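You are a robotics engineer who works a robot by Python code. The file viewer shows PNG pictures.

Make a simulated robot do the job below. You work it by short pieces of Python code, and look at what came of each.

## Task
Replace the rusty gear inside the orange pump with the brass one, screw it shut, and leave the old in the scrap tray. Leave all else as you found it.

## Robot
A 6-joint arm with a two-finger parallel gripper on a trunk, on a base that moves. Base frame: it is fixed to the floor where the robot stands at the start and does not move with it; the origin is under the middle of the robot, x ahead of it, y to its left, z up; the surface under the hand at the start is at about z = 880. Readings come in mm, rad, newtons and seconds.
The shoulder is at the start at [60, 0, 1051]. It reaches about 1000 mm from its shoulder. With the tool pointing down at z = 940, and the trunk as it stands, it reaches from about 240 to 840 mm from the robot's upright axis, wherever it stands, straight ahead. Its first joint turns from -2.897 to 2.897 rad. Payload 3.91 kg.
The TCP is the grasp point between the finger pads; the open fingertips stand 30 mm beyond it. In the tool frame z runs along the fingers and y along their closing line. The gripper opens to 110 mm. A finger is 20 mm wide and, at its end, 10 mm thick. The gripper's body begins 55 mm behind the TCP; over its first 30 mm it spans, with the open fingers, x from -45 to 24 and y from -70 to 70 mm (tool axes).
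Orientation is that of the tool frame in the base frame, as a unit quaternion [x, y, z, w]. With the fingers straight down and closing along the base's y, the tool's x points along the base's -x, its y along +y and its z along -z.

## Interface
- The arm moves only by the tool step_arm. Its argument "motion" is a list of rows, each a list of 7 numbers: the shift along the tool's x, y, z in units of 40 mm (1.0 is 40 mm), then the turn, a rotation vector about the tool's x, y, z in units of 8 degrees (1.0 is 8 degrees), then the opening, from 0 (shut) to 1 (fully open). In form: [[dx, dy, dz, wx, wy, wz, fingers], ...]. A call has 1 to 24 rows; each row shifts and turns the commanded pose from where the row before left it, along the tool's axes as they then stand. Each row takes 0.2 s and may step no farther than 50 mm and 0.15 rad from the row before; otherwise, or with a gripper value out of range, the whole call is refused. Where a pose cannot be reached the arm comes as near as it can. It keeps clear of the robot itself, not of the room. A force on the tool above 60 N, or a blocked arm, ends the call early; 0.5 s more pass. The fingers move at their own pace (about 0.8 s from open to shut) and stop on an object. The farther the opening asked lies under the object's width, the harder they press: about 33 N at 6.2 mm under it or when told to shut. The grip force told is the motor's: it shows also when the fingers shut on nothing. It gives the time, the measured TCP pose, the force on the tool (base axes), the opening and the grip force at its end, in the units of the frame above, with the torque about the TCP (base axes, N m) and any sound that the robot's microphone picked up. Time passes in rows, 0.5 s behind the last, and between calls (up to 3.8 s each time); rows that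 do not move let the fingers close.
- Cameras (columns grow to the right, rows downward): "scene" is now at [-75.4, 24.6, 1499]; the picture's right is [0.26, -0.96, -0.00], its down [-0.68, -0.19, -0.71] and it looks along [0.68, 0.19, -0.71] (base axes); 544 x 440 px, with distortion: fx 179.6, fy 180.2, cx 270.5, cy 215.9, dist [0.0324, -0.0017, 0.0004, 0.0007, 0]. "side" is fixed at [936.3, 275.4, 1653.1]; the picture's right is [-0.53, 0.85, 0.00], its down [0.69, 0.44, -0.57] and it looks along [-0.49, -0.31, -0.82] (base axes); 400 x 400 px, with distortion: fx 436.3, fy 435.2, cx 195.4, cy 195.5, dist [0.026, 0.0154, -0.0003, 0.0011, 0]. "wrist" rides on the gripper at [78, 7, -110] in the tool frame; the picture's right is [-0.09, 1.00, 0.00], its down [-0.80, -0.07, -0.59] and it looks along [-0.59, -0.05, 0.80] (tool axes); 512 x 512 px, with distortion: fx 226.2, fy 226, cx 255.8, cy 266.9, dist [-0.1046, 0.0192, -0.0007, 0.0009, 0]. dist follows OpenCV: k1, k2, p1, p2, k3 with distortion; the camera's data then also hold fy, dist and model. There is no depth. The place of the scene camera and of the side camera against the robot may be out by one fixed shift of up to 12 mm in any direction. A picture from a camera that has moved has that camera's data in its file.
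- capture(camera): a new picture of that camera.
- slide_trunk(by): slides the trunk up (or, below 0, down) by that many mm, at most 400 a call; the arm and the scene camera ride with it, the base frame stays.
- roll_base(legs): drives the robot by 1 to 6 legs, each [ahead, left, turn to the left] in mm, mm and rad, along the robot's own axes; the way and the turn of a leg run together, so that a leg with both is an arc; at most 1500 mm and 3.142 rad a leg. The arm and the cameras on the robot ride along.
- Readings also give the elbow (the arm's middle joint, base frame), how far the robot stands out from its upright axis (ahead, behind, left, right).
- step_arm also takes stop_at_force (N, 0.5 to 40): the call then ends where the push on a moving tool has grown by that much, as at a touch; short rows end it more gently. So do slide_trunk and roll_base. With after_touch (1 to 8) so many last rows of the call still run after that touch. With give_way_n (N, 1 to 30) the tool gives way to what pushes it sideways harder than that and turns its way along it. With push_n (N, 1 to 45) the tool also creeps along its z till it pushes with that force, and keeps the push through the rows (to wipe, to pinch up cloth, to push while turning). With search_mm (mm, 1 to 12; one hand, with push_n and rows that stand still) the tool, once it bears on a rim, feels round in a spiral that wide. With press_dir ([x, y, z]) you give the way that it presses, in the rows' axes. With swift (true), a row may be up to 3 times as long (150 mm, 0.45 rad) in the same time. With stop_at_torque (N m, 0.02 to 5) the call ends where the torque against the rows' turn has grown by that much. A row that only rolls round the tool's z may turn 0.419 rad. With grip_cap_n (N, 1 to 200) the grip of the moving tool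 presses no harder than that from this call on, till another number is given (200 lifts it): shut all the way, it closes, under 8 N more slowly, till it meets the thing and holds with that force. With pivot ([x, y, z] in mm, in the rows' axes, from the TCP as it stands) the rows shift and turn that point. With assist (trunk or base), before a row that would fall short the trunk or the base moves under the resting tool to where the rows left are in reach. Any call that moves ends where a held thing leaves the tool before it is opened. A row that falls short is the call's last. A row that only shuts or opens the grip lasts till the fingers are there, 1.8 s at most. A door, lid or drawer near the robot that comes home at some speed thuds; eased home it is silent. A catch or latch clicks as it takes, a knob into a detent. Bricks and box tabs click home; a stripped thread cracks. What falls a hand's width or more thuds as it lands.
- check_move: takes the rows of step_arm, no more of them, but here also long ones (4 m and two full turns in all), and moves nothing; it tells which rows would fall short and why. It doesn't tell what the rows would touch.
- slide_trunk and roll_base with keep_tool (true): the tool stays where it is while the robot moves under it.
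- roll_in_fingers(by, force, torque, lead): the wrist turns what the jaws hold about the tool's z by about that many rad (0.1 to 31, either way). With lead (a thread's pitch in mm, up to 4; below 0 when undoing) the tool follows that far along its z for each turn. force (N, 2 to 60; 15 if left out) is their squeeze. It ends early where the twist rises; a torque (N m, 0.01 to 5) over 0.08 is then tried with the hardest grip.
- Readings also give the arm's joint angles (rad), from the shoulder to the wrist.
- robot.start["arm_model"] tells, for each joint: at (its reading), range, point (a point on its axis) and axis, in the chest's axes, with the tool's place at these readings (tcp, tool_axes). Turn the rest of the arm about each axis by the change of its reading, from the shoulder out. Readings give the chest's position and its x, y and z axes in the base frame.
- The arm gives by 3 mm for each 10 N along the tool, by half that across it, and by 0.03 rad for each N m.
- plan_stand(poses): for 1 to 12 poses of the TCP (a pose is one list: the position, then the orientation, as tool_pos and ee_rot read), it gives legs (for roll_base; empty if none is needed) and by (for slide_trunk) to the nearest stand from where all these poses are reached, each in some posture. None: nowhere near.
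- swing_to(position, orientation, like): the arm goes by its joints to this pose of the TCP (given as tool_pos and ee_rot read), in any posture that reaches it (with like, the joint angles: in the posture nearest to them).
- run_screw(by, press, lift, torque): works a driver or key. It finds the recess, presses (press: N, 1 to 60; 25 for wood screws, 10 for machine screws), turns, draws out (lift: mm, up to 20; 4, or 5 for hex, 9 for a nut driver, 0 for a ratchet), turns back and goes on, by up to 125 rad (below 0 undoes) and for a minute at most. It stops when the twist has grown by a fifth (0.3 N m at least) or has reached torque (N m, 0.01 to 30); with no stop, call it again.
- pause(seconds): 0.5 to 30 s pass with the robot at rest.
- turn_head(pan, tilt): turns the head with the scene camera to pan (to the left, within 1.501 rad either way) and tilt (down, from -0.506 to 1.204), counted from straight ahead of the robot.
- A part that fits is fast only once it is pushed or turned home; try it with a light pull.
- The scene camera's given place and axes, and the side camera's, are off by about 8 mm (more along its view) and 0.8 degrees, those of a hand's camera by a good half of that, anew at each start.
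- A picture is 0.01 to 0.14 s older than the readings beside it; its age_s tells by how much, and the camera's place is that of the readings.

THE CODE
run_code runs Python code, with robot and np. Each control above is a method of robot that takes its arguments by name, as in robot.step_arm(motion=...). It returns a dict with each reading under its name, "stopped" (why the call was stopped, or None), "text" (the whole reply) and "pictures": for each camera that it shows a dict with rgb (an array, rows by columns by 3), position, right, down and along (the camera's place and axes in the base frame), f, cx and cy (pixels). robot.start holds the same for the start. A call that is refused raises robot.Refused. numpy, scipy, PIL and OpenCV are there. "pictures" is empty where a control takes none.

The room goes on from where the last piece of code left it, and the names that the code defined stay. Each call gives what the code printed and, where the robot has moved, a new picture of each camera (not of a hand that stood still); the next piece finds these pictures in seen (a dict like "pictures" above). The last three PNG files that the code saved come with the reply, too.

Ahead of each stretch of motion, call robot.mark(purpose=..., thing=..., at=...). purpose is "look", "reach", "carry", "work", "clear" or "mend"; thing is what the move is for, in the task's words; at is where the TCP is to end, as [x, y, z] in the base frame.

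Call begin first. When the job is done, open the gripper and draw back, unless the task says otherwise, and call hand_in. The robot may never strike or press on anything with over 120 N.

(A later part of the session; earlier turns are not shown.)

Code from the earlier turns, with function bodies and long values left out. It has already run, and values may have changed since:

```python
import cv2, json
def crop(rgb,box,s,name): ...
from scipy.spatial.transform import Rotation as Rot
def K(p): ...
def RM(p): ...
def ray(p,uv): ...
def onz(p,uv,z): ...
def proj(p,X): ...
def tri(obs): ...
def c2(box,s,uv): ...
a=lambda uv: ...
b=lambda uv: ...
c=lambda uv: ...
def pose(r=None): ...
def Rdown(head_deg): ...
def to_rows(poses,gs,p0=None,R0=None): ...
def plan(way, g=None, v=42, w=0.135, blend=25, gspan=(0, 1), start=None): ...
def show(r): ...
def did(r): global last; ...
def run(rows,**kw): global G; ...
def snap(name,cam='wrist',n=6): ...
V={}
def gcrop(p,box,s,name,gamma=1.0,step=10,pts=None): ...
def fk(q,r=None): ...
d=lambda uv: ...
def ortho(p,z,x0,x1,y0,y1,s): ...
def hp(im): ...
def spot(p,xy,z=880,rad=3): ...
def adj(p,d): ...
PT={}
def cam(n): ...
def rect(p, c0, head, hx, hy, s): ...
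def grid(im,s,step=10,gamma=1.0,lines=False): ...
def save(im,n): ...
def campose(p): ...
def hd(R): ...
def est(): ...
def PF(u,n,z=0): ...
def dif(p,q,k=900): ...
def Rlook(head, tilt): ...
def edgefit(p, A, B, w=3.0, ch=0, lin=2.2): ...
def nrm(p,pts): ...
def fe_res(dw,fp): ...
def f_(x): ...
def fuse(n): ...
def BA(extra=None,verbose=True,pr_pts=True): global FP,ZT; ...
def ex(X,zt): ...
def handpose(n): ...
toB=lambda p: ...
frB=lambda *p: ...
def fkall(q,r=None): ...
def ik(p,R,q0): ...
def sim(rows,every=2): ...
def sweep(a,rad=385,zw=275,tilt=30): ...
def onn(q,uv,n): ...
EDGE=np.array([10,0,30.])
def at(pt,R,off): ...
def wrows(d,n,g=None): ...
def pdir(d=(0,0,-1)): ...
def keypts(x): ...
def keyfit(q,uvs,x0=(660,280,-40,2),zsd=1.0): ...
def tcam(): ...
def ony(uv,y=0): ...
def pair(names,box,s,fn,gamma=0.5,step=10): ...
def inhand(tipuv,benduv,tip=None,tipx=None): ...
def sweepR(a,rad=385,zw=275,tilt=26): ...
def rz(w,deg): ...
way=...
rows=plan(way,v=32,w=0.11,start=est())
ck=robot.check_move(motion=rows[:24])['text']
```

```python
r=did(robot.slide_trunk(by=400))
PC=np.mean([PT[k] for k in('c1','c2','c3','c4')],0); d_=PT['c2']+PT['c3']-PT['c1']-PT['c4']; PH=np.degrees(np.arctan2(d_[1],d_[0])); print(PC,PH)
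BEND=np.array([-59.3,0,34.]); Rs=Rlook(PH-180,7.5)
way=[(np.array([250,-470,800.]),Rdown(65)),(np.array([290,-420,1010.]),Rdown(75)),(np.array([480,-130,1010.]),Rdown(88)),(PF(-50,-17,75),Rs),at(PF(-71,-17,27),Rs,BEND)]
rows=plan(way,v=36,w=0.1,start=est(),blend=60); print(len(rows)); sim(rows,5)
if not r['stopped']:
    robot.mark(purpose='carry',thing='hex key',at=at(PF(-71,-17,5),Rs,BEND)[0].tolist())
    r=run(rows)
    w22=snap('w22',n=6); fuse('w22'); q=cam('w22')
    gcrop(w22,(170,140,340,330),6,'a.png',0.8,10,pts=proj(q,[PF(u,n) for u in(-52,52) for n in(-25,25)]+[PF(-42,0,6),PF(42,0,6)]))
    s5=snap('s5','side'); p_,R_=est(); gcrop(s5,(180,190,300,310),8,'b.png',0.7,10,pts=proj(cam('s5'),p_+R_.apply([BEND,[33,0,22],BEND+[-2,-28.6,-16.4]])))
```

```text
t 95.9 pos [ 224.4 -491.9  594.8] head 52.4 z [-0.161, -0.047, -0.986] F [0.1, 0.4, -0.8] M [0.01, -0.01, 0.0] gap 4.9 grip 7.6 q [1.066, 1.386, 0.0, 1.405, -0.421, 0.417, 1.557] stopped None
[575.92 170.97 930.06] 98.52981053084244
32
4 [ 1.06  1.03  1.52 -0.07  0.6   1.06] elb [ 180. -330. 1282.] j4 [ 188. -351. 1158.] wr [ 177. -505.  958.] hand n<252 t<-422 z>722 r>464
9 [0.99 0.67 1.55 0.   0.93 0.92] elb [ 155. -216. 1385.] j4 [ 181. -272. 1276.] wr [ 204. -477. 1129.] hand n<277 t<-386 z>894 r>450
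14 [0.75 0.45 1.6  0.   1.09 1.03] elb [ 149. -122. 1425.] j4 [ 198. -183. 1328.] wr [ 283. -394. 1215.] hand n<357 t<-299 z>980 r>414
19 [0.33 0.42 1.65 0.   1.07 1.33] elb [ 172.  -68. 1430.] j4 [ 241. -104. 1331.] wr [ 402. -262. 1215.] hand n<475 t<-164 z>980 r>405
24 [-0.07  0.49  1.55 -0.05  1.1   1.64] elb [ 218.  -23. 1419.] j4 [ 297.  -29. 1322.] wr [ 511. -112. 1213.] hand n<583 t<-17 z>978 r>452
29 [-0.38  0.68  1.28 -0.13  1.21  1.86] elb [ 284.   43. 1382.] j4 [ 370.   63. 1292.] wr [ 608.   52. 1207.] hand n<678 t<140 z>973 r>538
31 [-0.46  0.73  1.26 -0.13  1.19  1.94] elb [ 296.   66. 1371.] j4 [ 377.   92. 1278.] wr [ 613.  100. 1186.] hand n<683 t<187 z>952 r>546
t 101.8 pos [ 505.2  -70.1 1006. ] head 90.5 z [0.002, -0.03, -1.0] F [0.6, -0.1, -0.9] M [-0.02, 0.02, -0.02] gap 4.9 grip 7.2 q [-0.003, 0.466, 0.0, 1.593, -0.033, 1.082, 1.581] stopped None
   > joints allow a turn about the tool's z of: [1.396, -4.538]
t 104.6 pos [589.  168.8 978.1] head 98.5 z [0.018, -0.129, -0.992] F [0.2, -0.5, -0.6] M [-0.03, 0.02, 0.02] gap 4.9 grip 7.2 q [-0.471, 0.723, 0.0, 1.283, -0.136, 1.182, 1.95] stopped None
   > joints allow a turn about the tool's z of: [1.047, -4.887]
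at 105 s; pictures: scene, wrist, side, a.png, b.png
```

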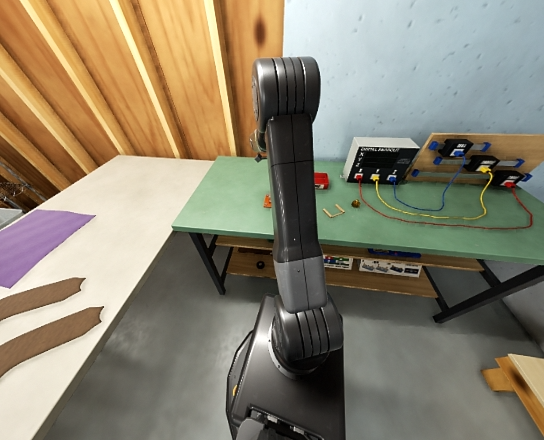

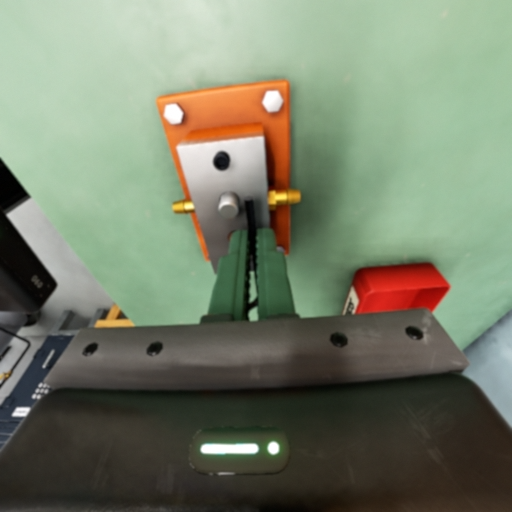

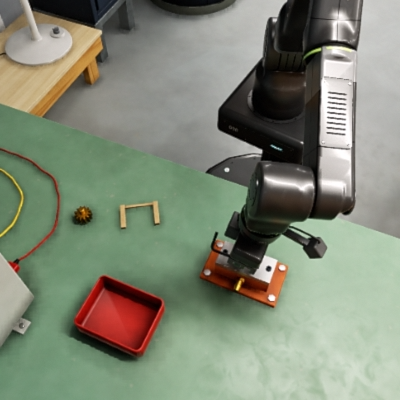

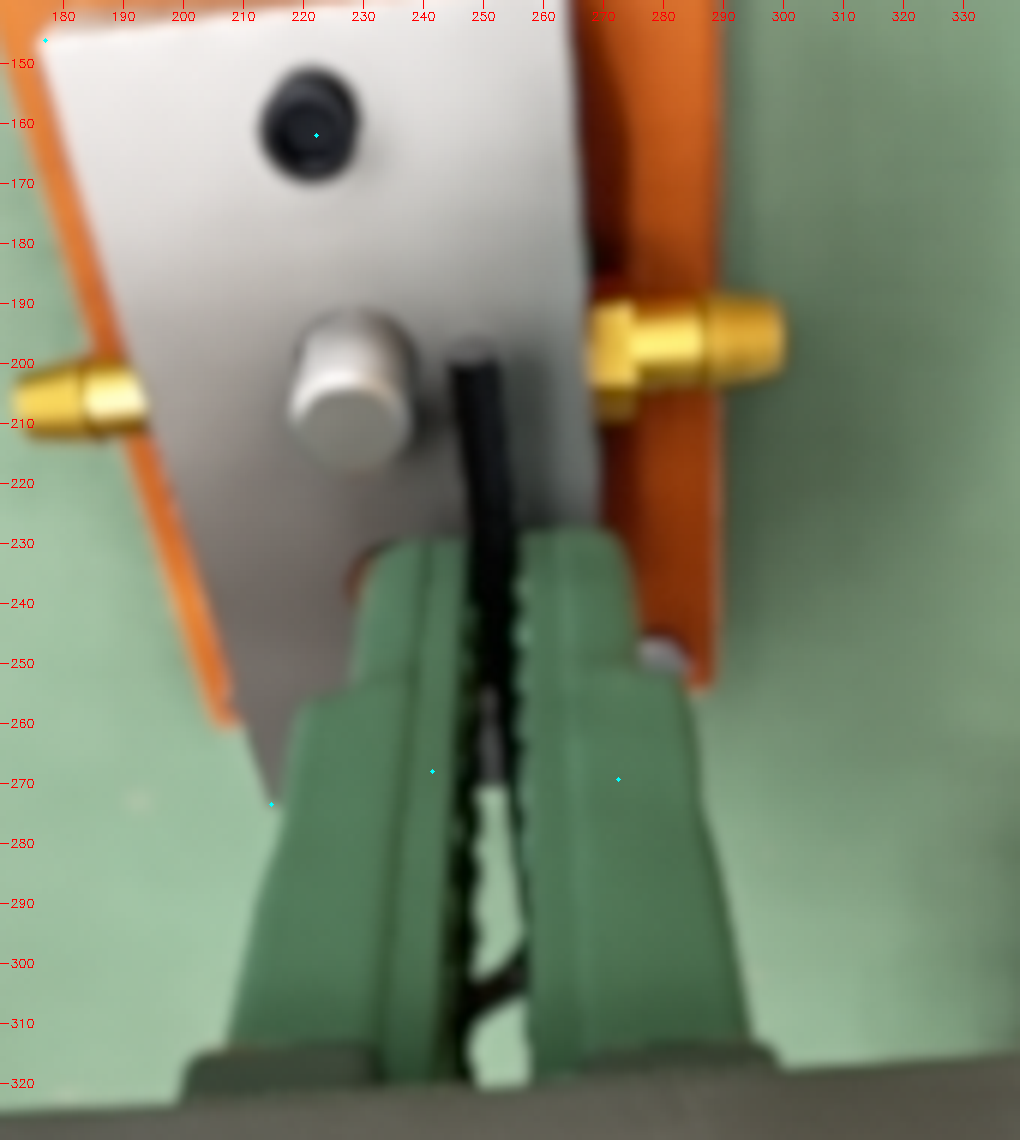

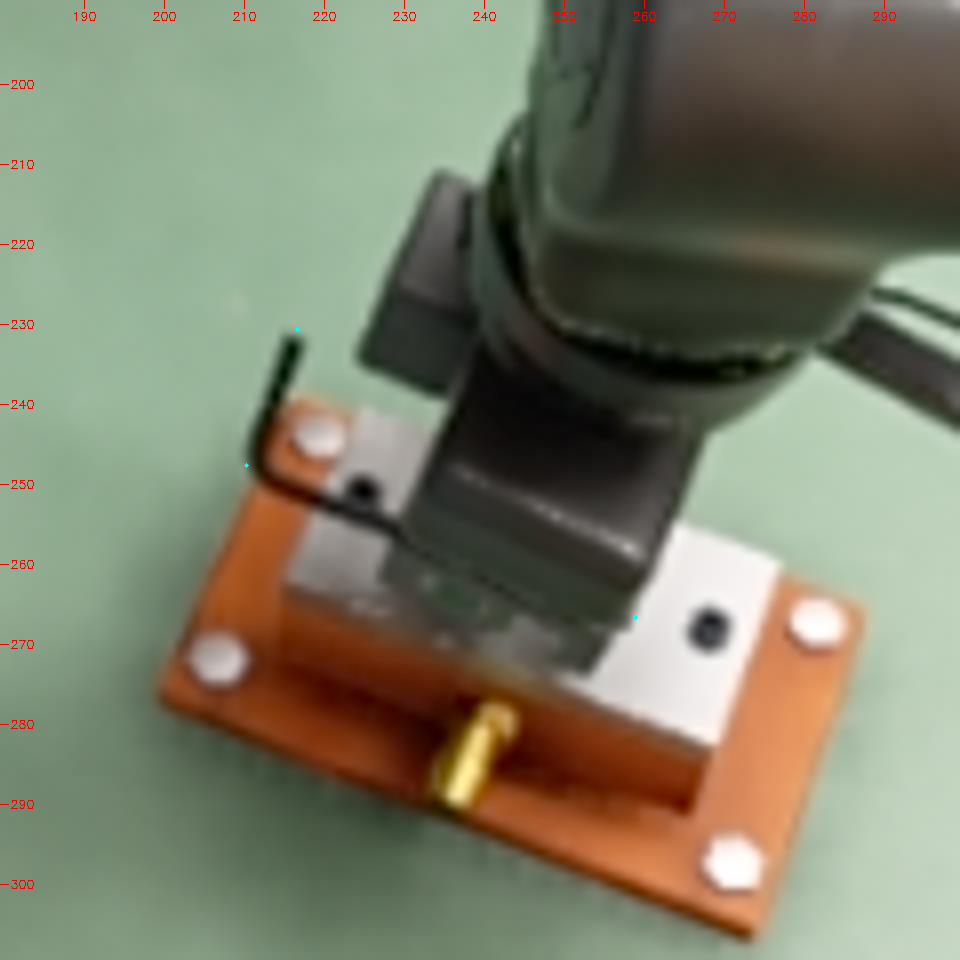

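```python
def toP(p):
    return Rot.from_euler('z',PH,degrees=True).inv().apply(np.array(p,float)-PC)
p_,R_=est(); print(toP(p_+R_.apply([BEND,[33,0,22],EDGE])))
r=run(plan([at(PF(-72,-16.5,9),Rs,BEND)],v=10,start=est()))
p_,R_=est(); b_=toP(p_+R_.apply(BEND)); print(b_)
r=run(wrows(PF(-72,-16.5,0)-PF(*b_),7),stop_at_force=2.5)
p_,R_=est(); print(toP(p_+R_.apply([BEND,[33,0,22],EDGE])))
w23=snap('w23',n=4); fuse('w23'); q=cam('w23')
gcrop(w23,(170,130,340,330),6,'a.png',0.8,10,pts=proj(q,[PF(u,n) for u in(-52,52) for n in(-25,25)]+[PF(-42,0,6),PF(42,0,6)]))
s5=snap('s5','side'); gcrop(s5,(180,190,300,310),8,'b.png',0.7,10,pts=proj(cam('s5'),p_+R_.apply([BEND,[33,0,22],BEND+[-2,-28.6,-16.4]])))
```

```text
[[-66.82 -12.78  22.52]
 [ 26.26 -13.    22.27]
 [  2.41 -12.94  17.37]]
t 105.5 pos [595.9 164.6 967.1] head 98.9 z [0.019, -0.132, -0.991] F [-0.5, 0.7, -0.9] M [0.03, 0.02, 0.0] gap 4.9 grip 7.2 q [-0.459, 0.744, 0.0, 1.279, -0.138, 1.164, 1.932] stopped None
   > joints allow a turn about the tool's z of: [1.047, -4.887]
[-73.52 -18.49  12.45]
t 107.1 pos [594.6 166.3 962.9] head 98.9 z [0.019, -0.132, -0.991] F [0.8, -0.4, 0.2] M [-0.02, 0.03, -0.02] gap 4.9 grip 6.9 q [-0.463, 0.749, 0.0, 1.285, -0.138, 1.152, 1.937] stopped stopped in row 5: the force on the tool changed by as much as was asked; the commanded pose now lies on the row's line, as far along as the tool got
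   > joints allow a turn about the tool's z of: [1.047, -4.887]
   > stopped in row 5: the force on the tool changed by as much as was asked; the commanded pose now lies on the row's line, as far along as the tool got
[[-72.02 -18.26   7.46]
 [ 21.06 -17.68   7.06]
 [ -2.8  -17.82   2.19]]
at 107 s; pictures: scene, wrist, side, a.png, b.png
```

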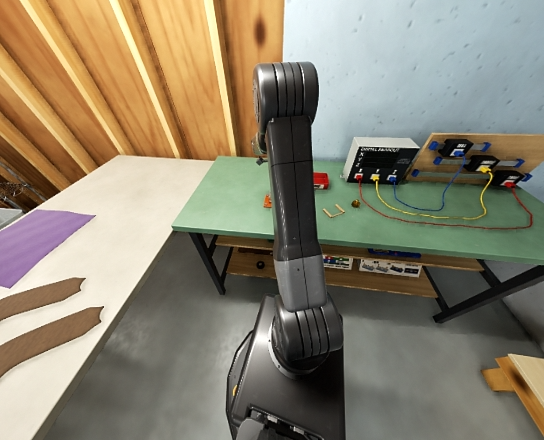

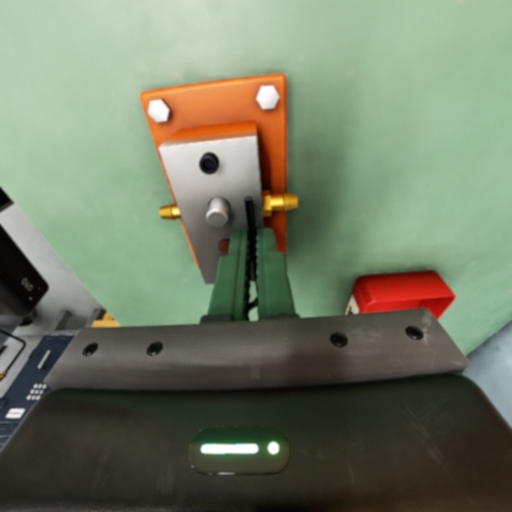

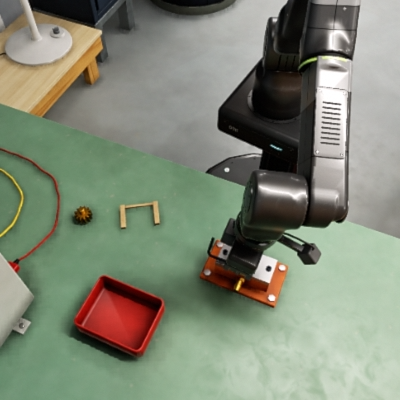

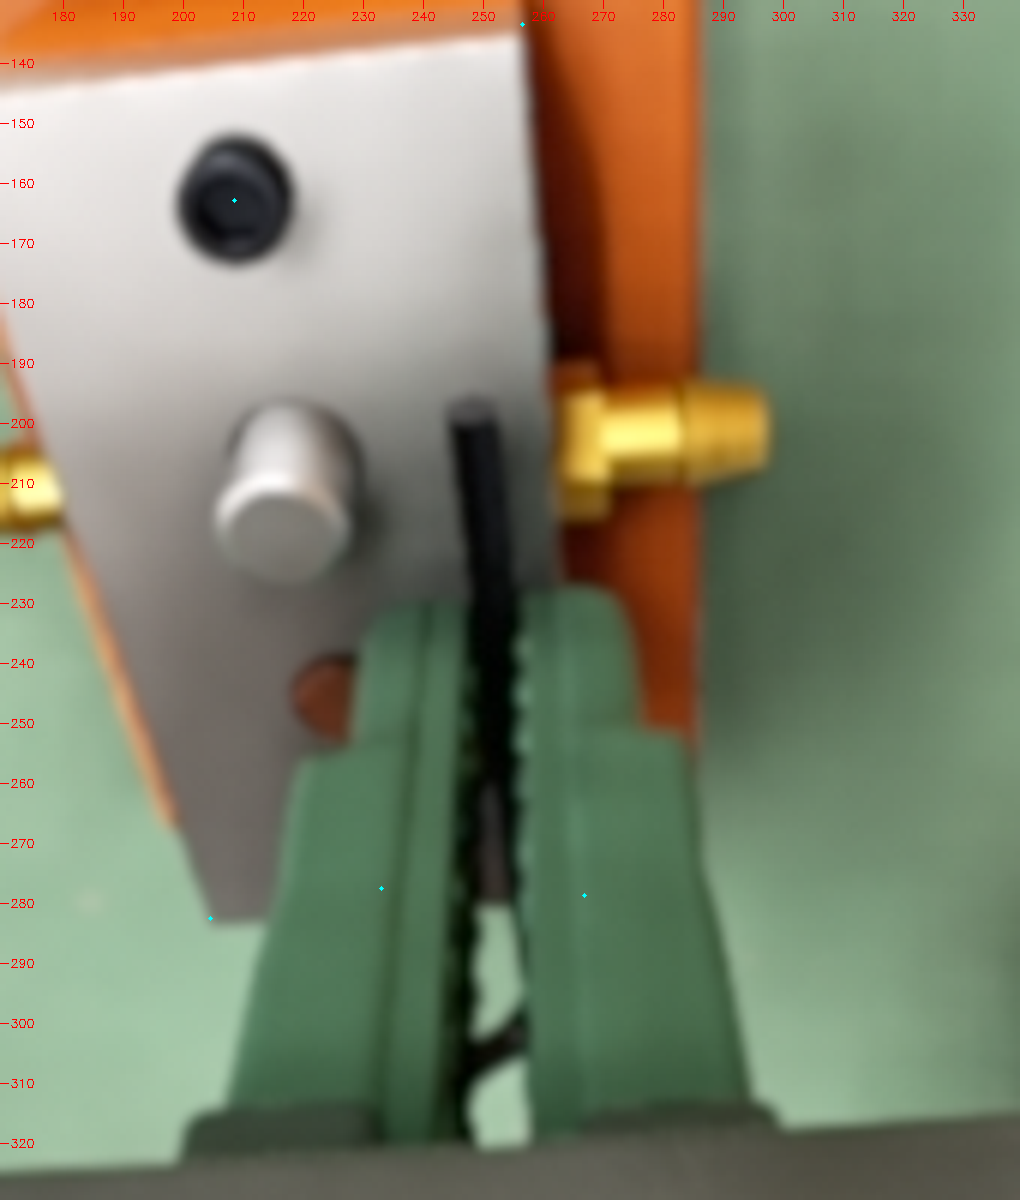

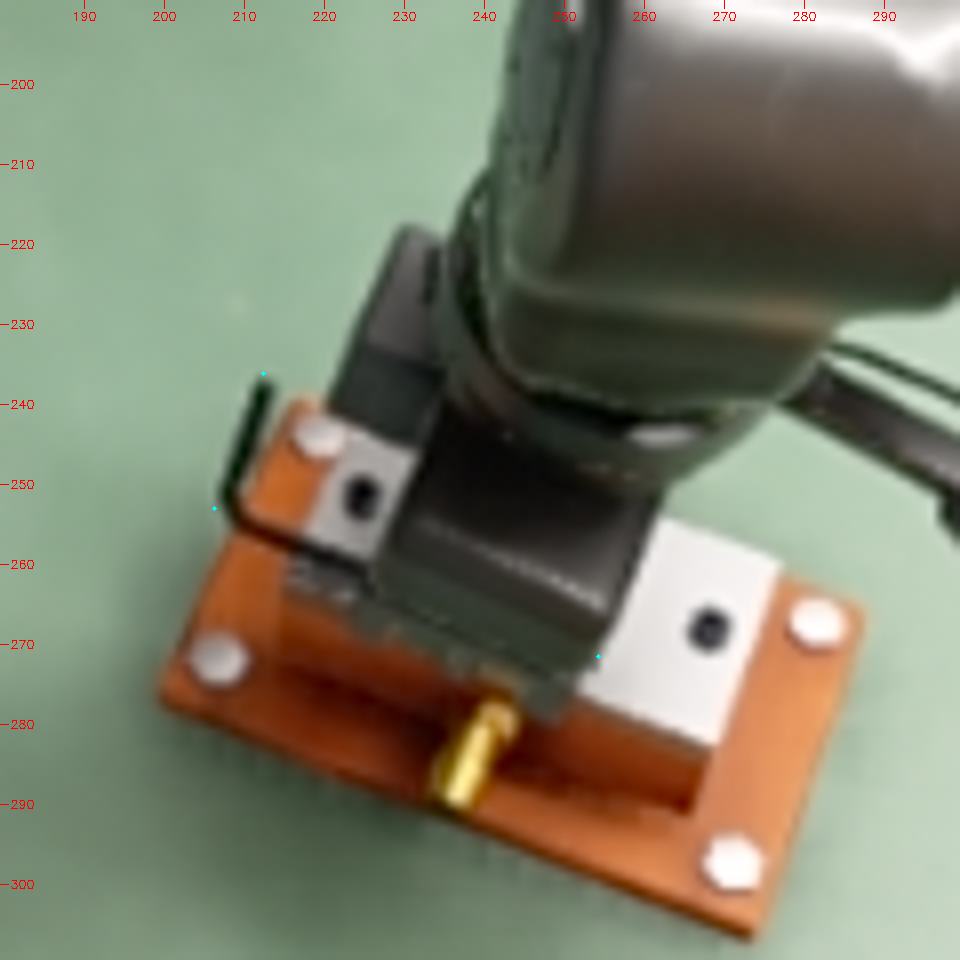

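```python
r=run([[0,0,0,0,0,0,13/110]]*5)
w24=snap('w24',n=6); fuse('w24'); q=cam('w24')
gcrop(w24,(170,130,340,330),6,'a.png',0.8,10,pts=proj(q,[PF(u,n) for u in(-52,52) for n in(-25,25)]+[PF(-42,0,6),PF(42,0,6)]))
s5=snap('s5','side'); gcrop(s5,(180,210,280,310),10,'b.png',0.7,10,pts=proj(cam('s5'),[PF(-71,-14,2.9),PF(-71,-14,-30)]))
```

```text
t 108.6 pos [594.8 166.  963.2] head 98.9 z [0.016, -0.132, -0.991] F [-1.0, 1.6, 0.5] M [0.01, 0.04, -0.02] gap 12.8 grip 0.2 q [-0.463, 0.75, 0.0, 1.283, -0.138, 1.155, 1.936] stopped None
   > mean force: [-0.32, 0.11, 0.44]
   > joints allow a turn about the tool's z of: [1.047, -4.887]
at 110 s; pictures: scene, wrist, side, a.png, b.png
```

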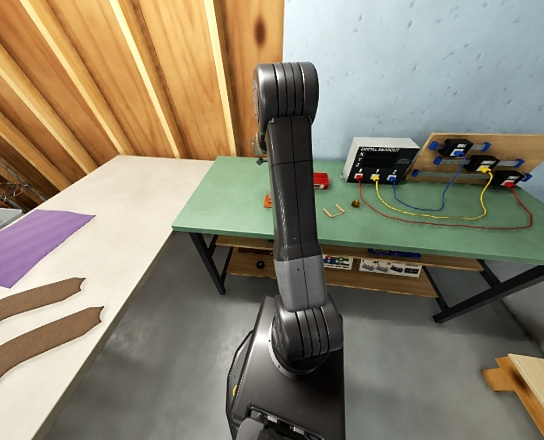

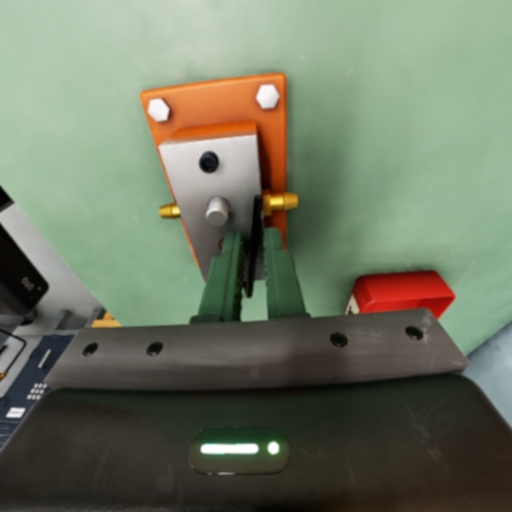

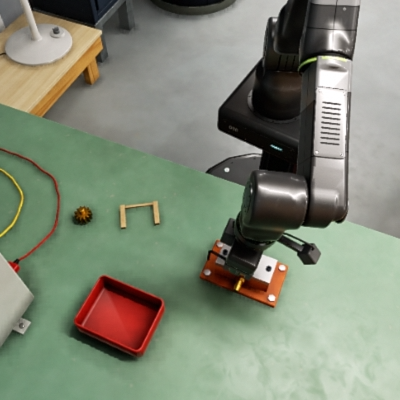

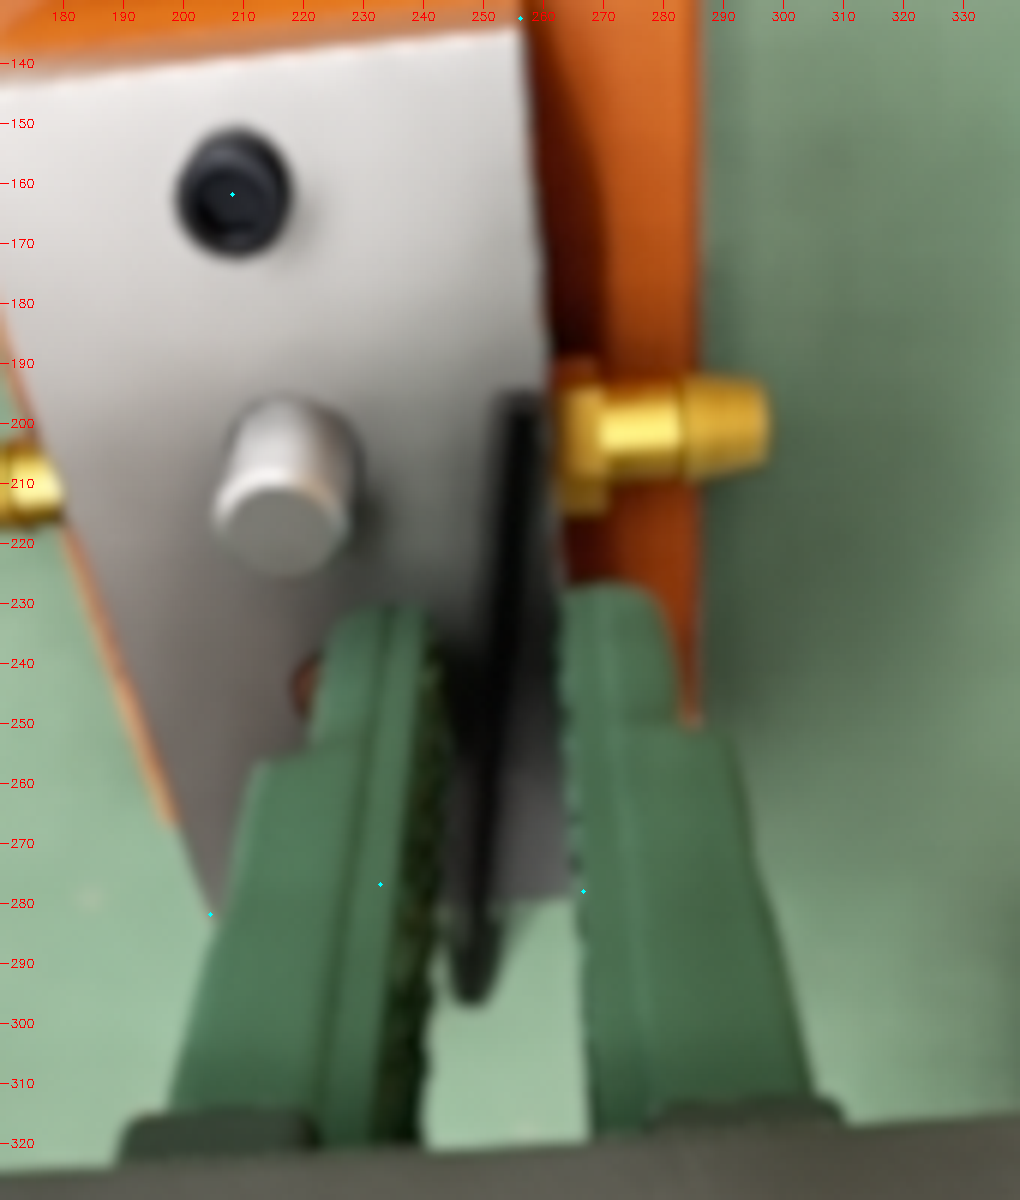

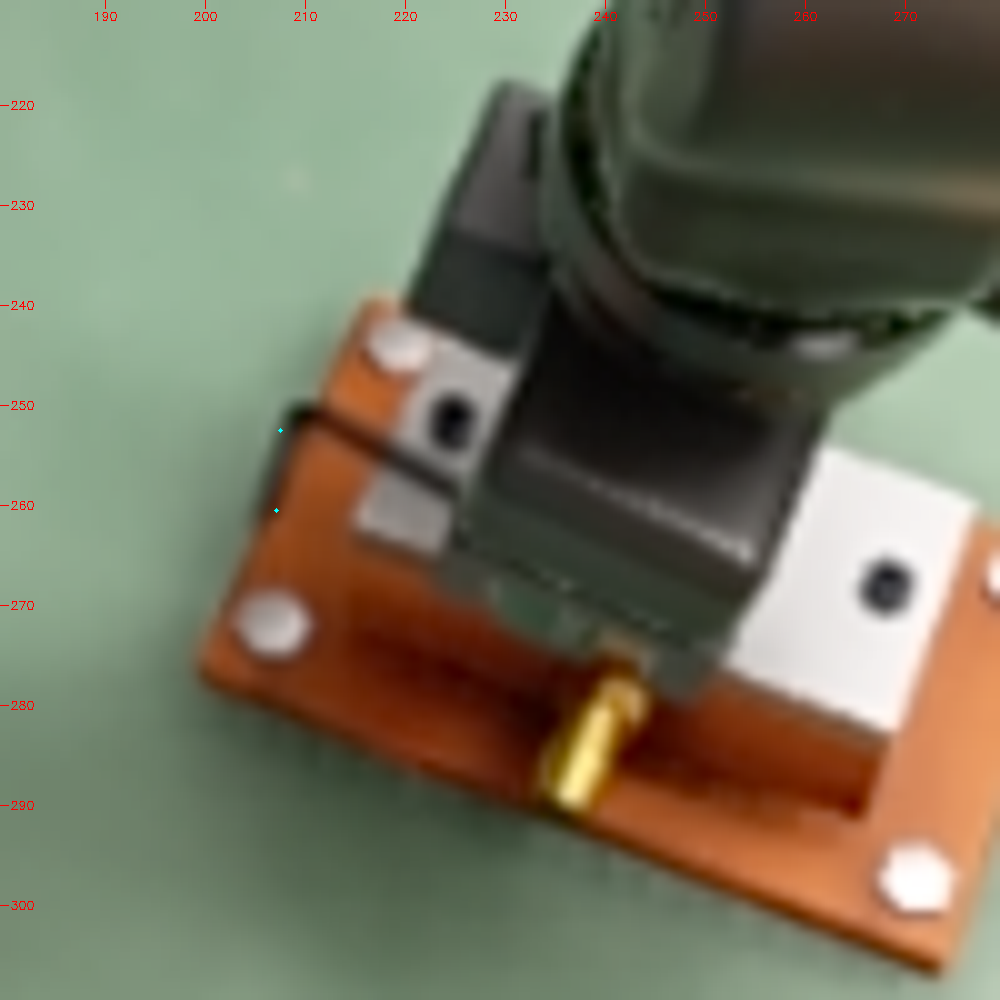

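```python
r=did(robot.pause(seconds=2))
fr=[robot.capture(camera='wrist')['pictures']['wrist']['rgb'] for _ in range(5)]
save(np.hstack([cv2.resize(255*(f[180:310,225:280]/255.)**.6,None,fx=6,fy=6,interpolation=cv2.INTER_CUBIC) for f in fr]),'a.png')
s5=snap('s5','side'); gcrop(s5,(190,230,250,290),14,'b.png',0.7,10,pts=proj(cam('s5'),[PF(-71,-9,2.9),PF(-71,-9,-30)]))
```

```text
t 116.4 pos [594.8 166.  963.2] head 98.9 z [0.016, -0.132, -0.991] F [-0.5, 0.5, -0.2] M [0.04, 0.01, -0.03] gap 12.8 grip 0.2 q [-0.463, 0.75, 0.0, 1.283, -0.138, 1.155, 1.936] stopped None
   > mean force: [-0.28, 0.16, 0.68]
at 118 s; pictures: scene, wrist, side, a.png, b.png
```

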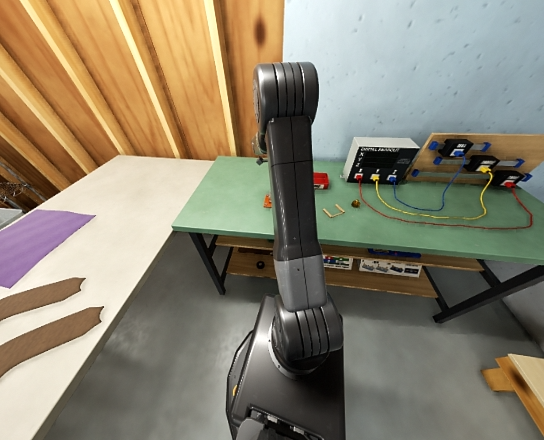

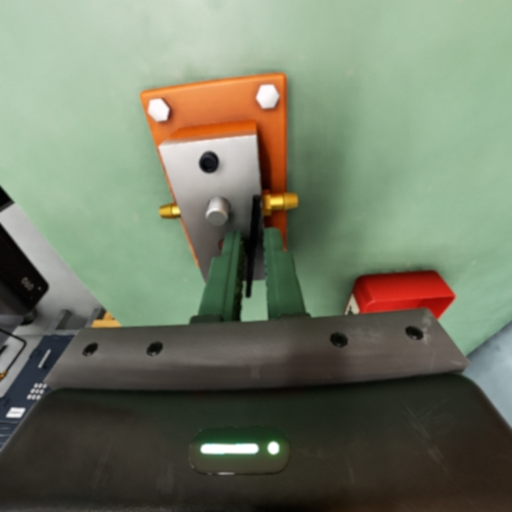

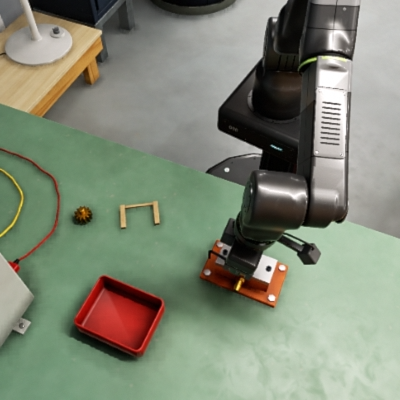

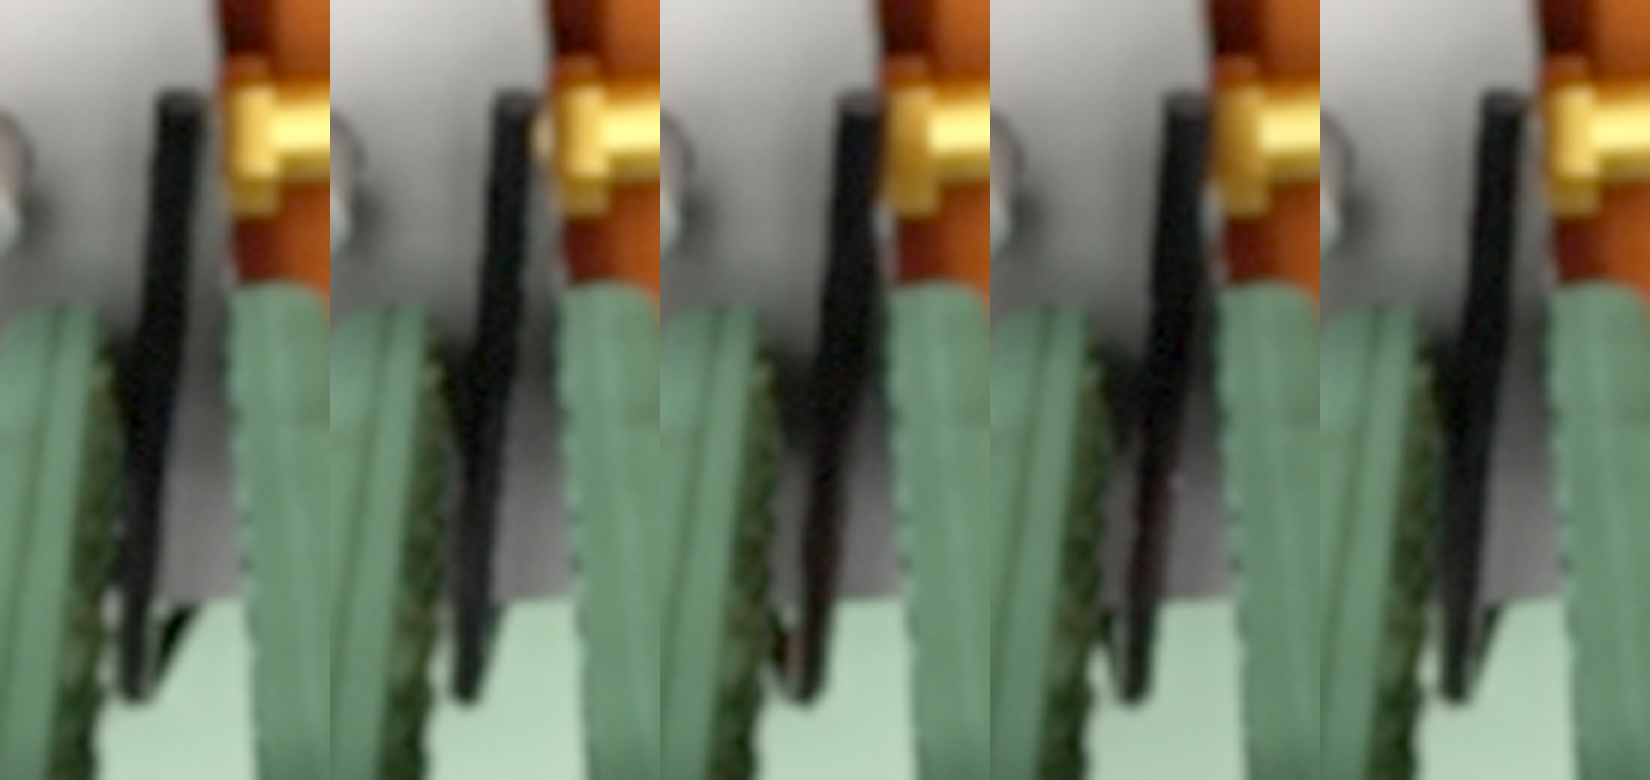

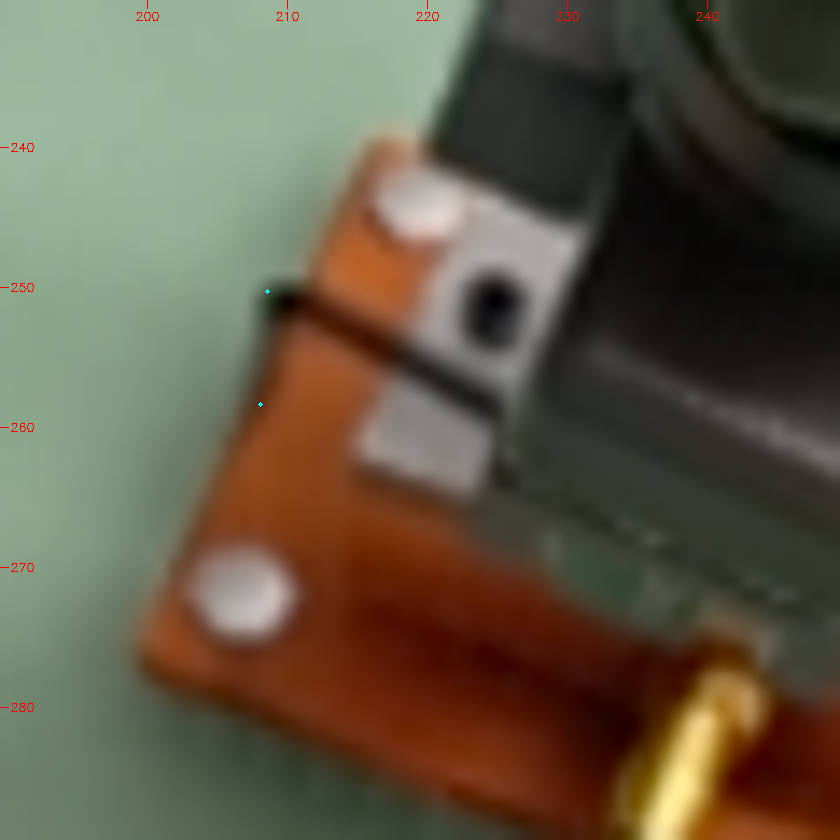

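```python
w24=snap('w24',n=12); fuse('w24'); q=cam('w24')
T1=onz(q,(256.2,196.7),PC[2]+2.9); T2=onz(q,(247.8,288),PC[2]+2.9); e1=(T2-T1)/np.linalg.norm(T2-T1); KB2=T1+93*e1; KH2=np.degrees(np.arctan2(e1[1],e1[0])); print(toP([T1,T2,KB2]),KH2)
p_,R_=est(); tg=KB2-4*e1+[0,0,20]
way=[(p_+[0,0,14],Rlook(PH-180,5)),((p_+tg)/2+[0,0,30],Rdown(185)),(tg+[0,0,20],Rdown(KH2))]
rows=plan(way,g=0.2,v=14,w=0.14,start=est(),blend=6,gspan=(0.15,0.6)); print(len(rows))
robot.mark(purpose='reach',thing='hex key',at=tg.tolist())
r=run(rows,grip_cap_n=200)
w25=snap('w25',n=10); fuse('w25'); q=cam('w25')
gcrop(w25,(170,170,340,330),7,'a.png',0.8,10,pts=proj(q,[PF(u,n) for u in(-52,52) for n in(-25,25)]+[PF(-42,0,6),PF(42,0,6),T1,KB2,KB2-[0,0,33]]))
print(est()[0],tg)
```

```text
[[ 19.1  -22.37   2.9 ]
 [-59.22  -9.33   2.9 ]
 [-72.64  -7.09   2.9 ]] -90.9249473710384
24
t 129.5 pos [593.4 104.5 970.7] head -91.1 z [0.0, 0.0, -1.0] F [0.1, 0.2, 0.4] M [0.0, -0.01, 0.01] gap 21.7 grip 0.1 q [-0.314, 0.693, 0.0, 1.328, -0.002, 1.119, -1.239] stopped None
   > joints allow a turn about the tool's z of: [4.189, -1.745]
[594.09 103.88 971.61] [593.77 104.19 952.96]
at 131 s; pictures: scene, wrist, side, a.png
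```

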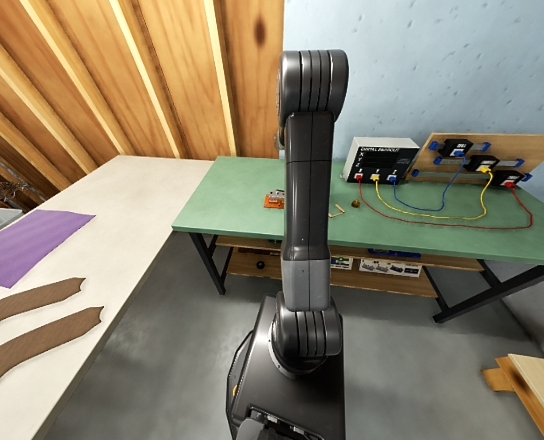

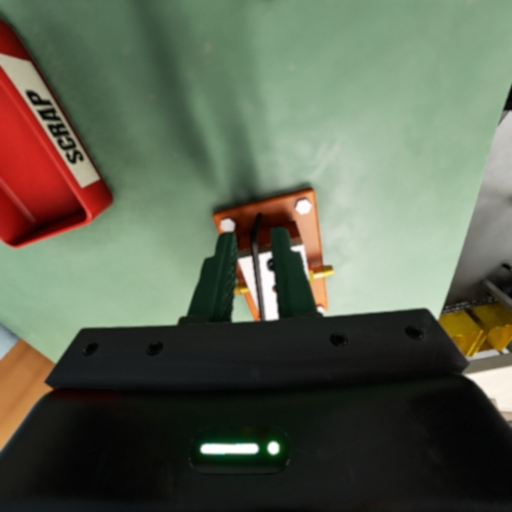

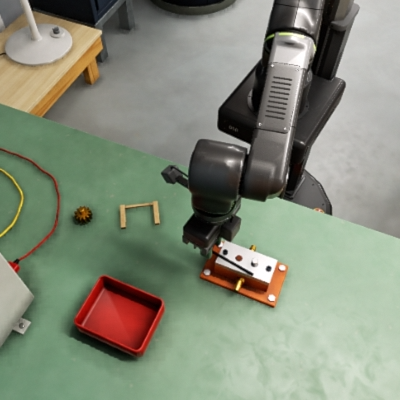

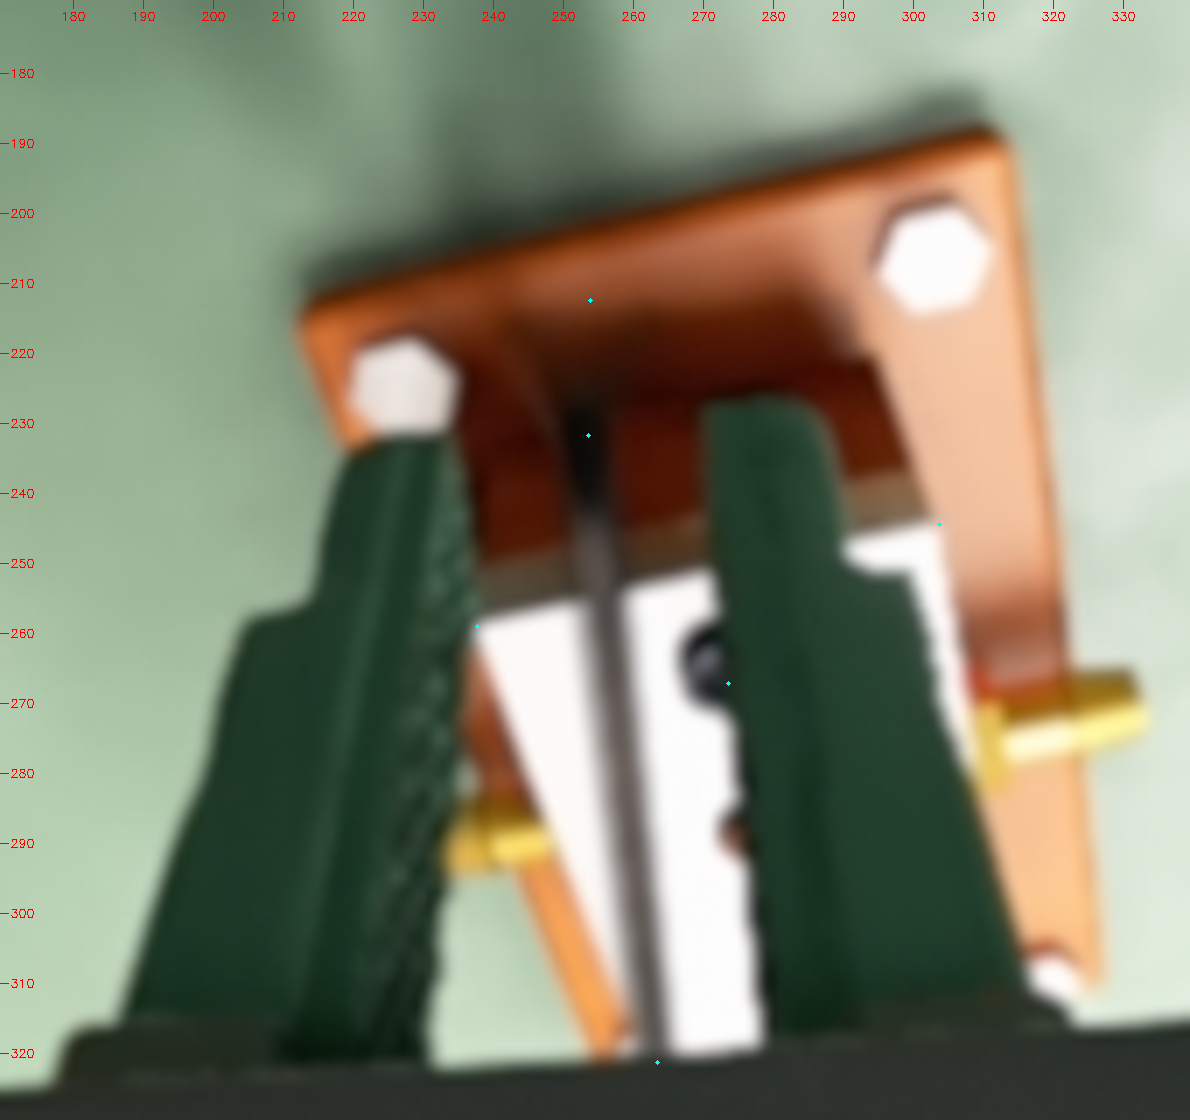

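```python
r=run(plan([(tg+[0,0,0.5],Rdown(KH2))],g=0.17,v=5,start=est()),stop_at_force=4)
print(est()[0],tg)
if not r['stopped']:
    r=run([[0,0,0,0,0,0,0.11],[0,0,0,0,0,0,0]])
w26=snap('w26',n=6); fuse('w26'); q=cam('w26')
gcrop(w26,(190,180,330,300),8,'a.png',0.6,10,pts=proj(q,[PF(u,n) for u in(-52,52) for n in(-25,25)]+[KB2,KB2-[0,0,33]]))
p_,R_=est(); print(R_.inv().apply([KB2-p_,T1-p_]))
```

```text
t 133.9 pos [593.4 106.4 953.7] head -90.8 z [0.004, -0.001, -1.0] F [-0.3, -0.2, -0.1] M [-0.01, 0.03, -0.01] gap 18.8 grip 0.0 q [-0.316, 0.714, 0.0, 1.347, -0.002, 1.075, -1.239] stopped None
   > joints allow a turn about the tool's z of: [4.189, -1.745]
[593.68 105.93 954.01] [593.77 104.19 952.96]
t 135.1 pos [594.4 106.8 953.8] head -90.8 z [0.001, -0.001, -1.0] F [0.0, 0.3, 0.0] M [0.0, 0.0, 0.04] gap 4.4 grip 32.9 q [-0.318, 0.714, 0.0, 1.346, -0.003, 1.079, -1.237] stopped None
   > mean force: [-0.2, 0.15, 0.09]
   > joints allow a turn about the tool's z of: [4.189, -1.745]
[[  5.61  -0.15  21.44]
 [-87.39  -0.27  21.35]]
at 135 s; pictures: scene, wrist, side, a.png
```

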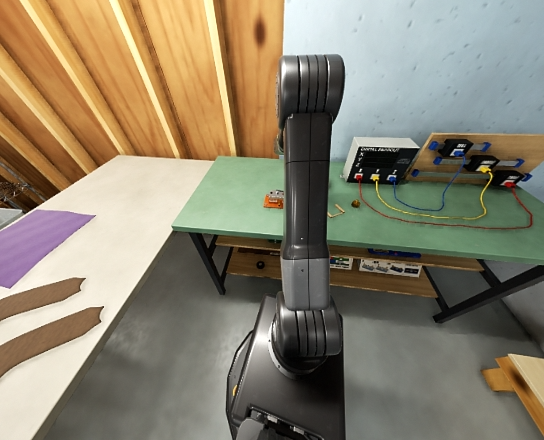

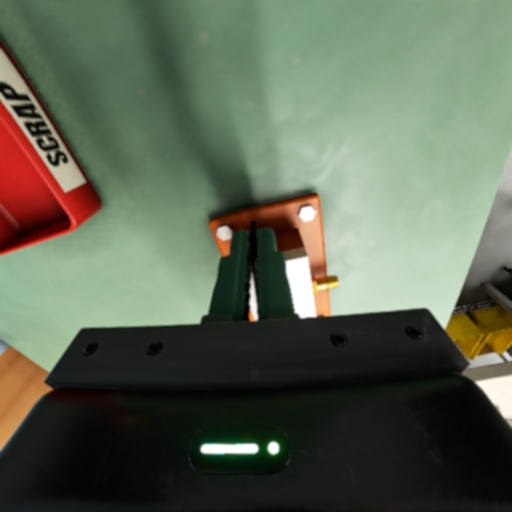

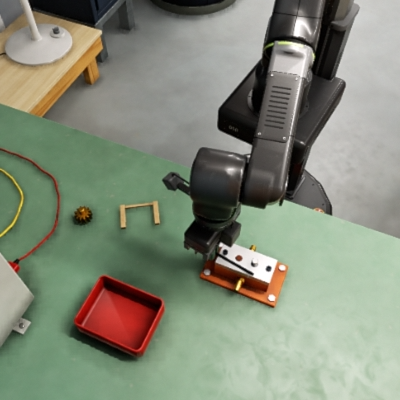

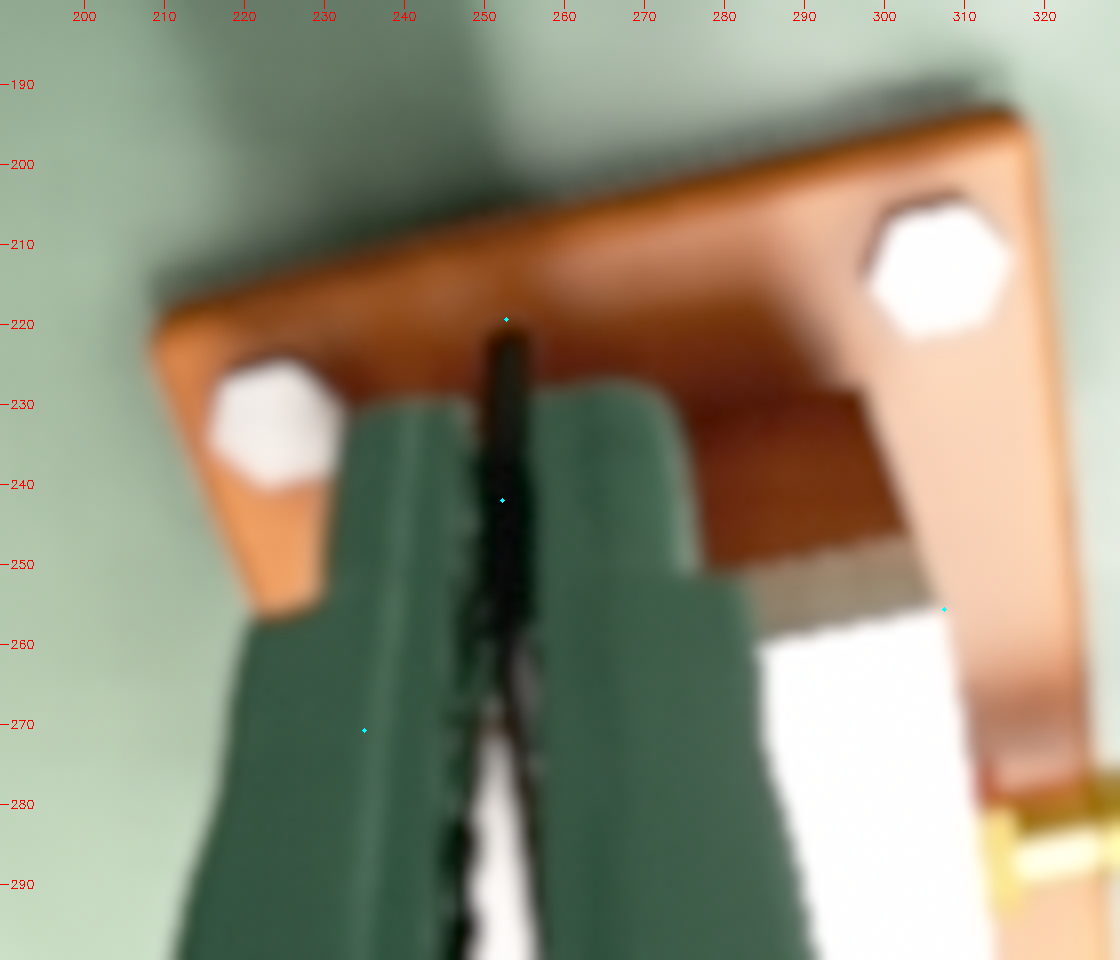

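```python
def ontz(uv,z):
    o,d=ray(tcam(),uv); return o+d*(z-o[2])/d[2]
print(edgefit(w26,(252.2,220.3),(254,220.2),ch=0,lin=1.5).mean(0),edgefit(w26,(250.5,223),(250.3,226),ch=0,lin=1.5).mean(0),edgefit(w26,(255.8,222.5),(255.7,225.5),ch=0,lin=1.5).mean(0))
print(ontz((253.1,220.2),54.4))
TIP=np.array([2.4,0,54.4])
p_,R_=est(); Rk=Rdown(KH2)
way=[(p_+[0,0,46],Rk),at(PF(-42,0,13),Rk,TIP)]
robot.mark(purpose='carry',thing='hex key',at=way[-1][0].tolist())
r=run(plan(way,v=14,start=est(),blend=8))
p_,R_=est(); print(toP(p_+R_.apply(TIP)))
def circ(c0,r,n=24): a_=np.arange(n)*2*np.pi/n; return np.array(c0)+r*np.c_[np.cos(a_),np.sin(a_),0*a_]
w27=snap('w27',n=6); fuse('w27'); q=cam('w27')
gcrop(w27,(200,185,310,275),11,'a.png',0.6,10,pts=proj(q,[PF(u,n) for u in(-52,52) for n in(-25,25)]+list(circ(PF(-42,0,6),5))))
```

```text
[253.08 219.93] [249.63 224.45] [256.07 224.01]
[ 4.91  0.07 54.4 ]
t 136.9 pos [581.2 131.4 998.9] head -90.9 z [0.004, -0.001, -1.0] F [-0.4, -0.9, 0.2] M [0.0, -0.01, 0.02] gap 4.4 grip 33.2 q [-0.37, 0.648, 0.0, 1.321, -0.003, 1.171, -1.185] stopped None
   > joints allow a turn about the tool's z of: [4.189, -1.745]
[-42.52   0.78  14.76]
at 137 s; pictures: scene, wrist, side, a.png
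```

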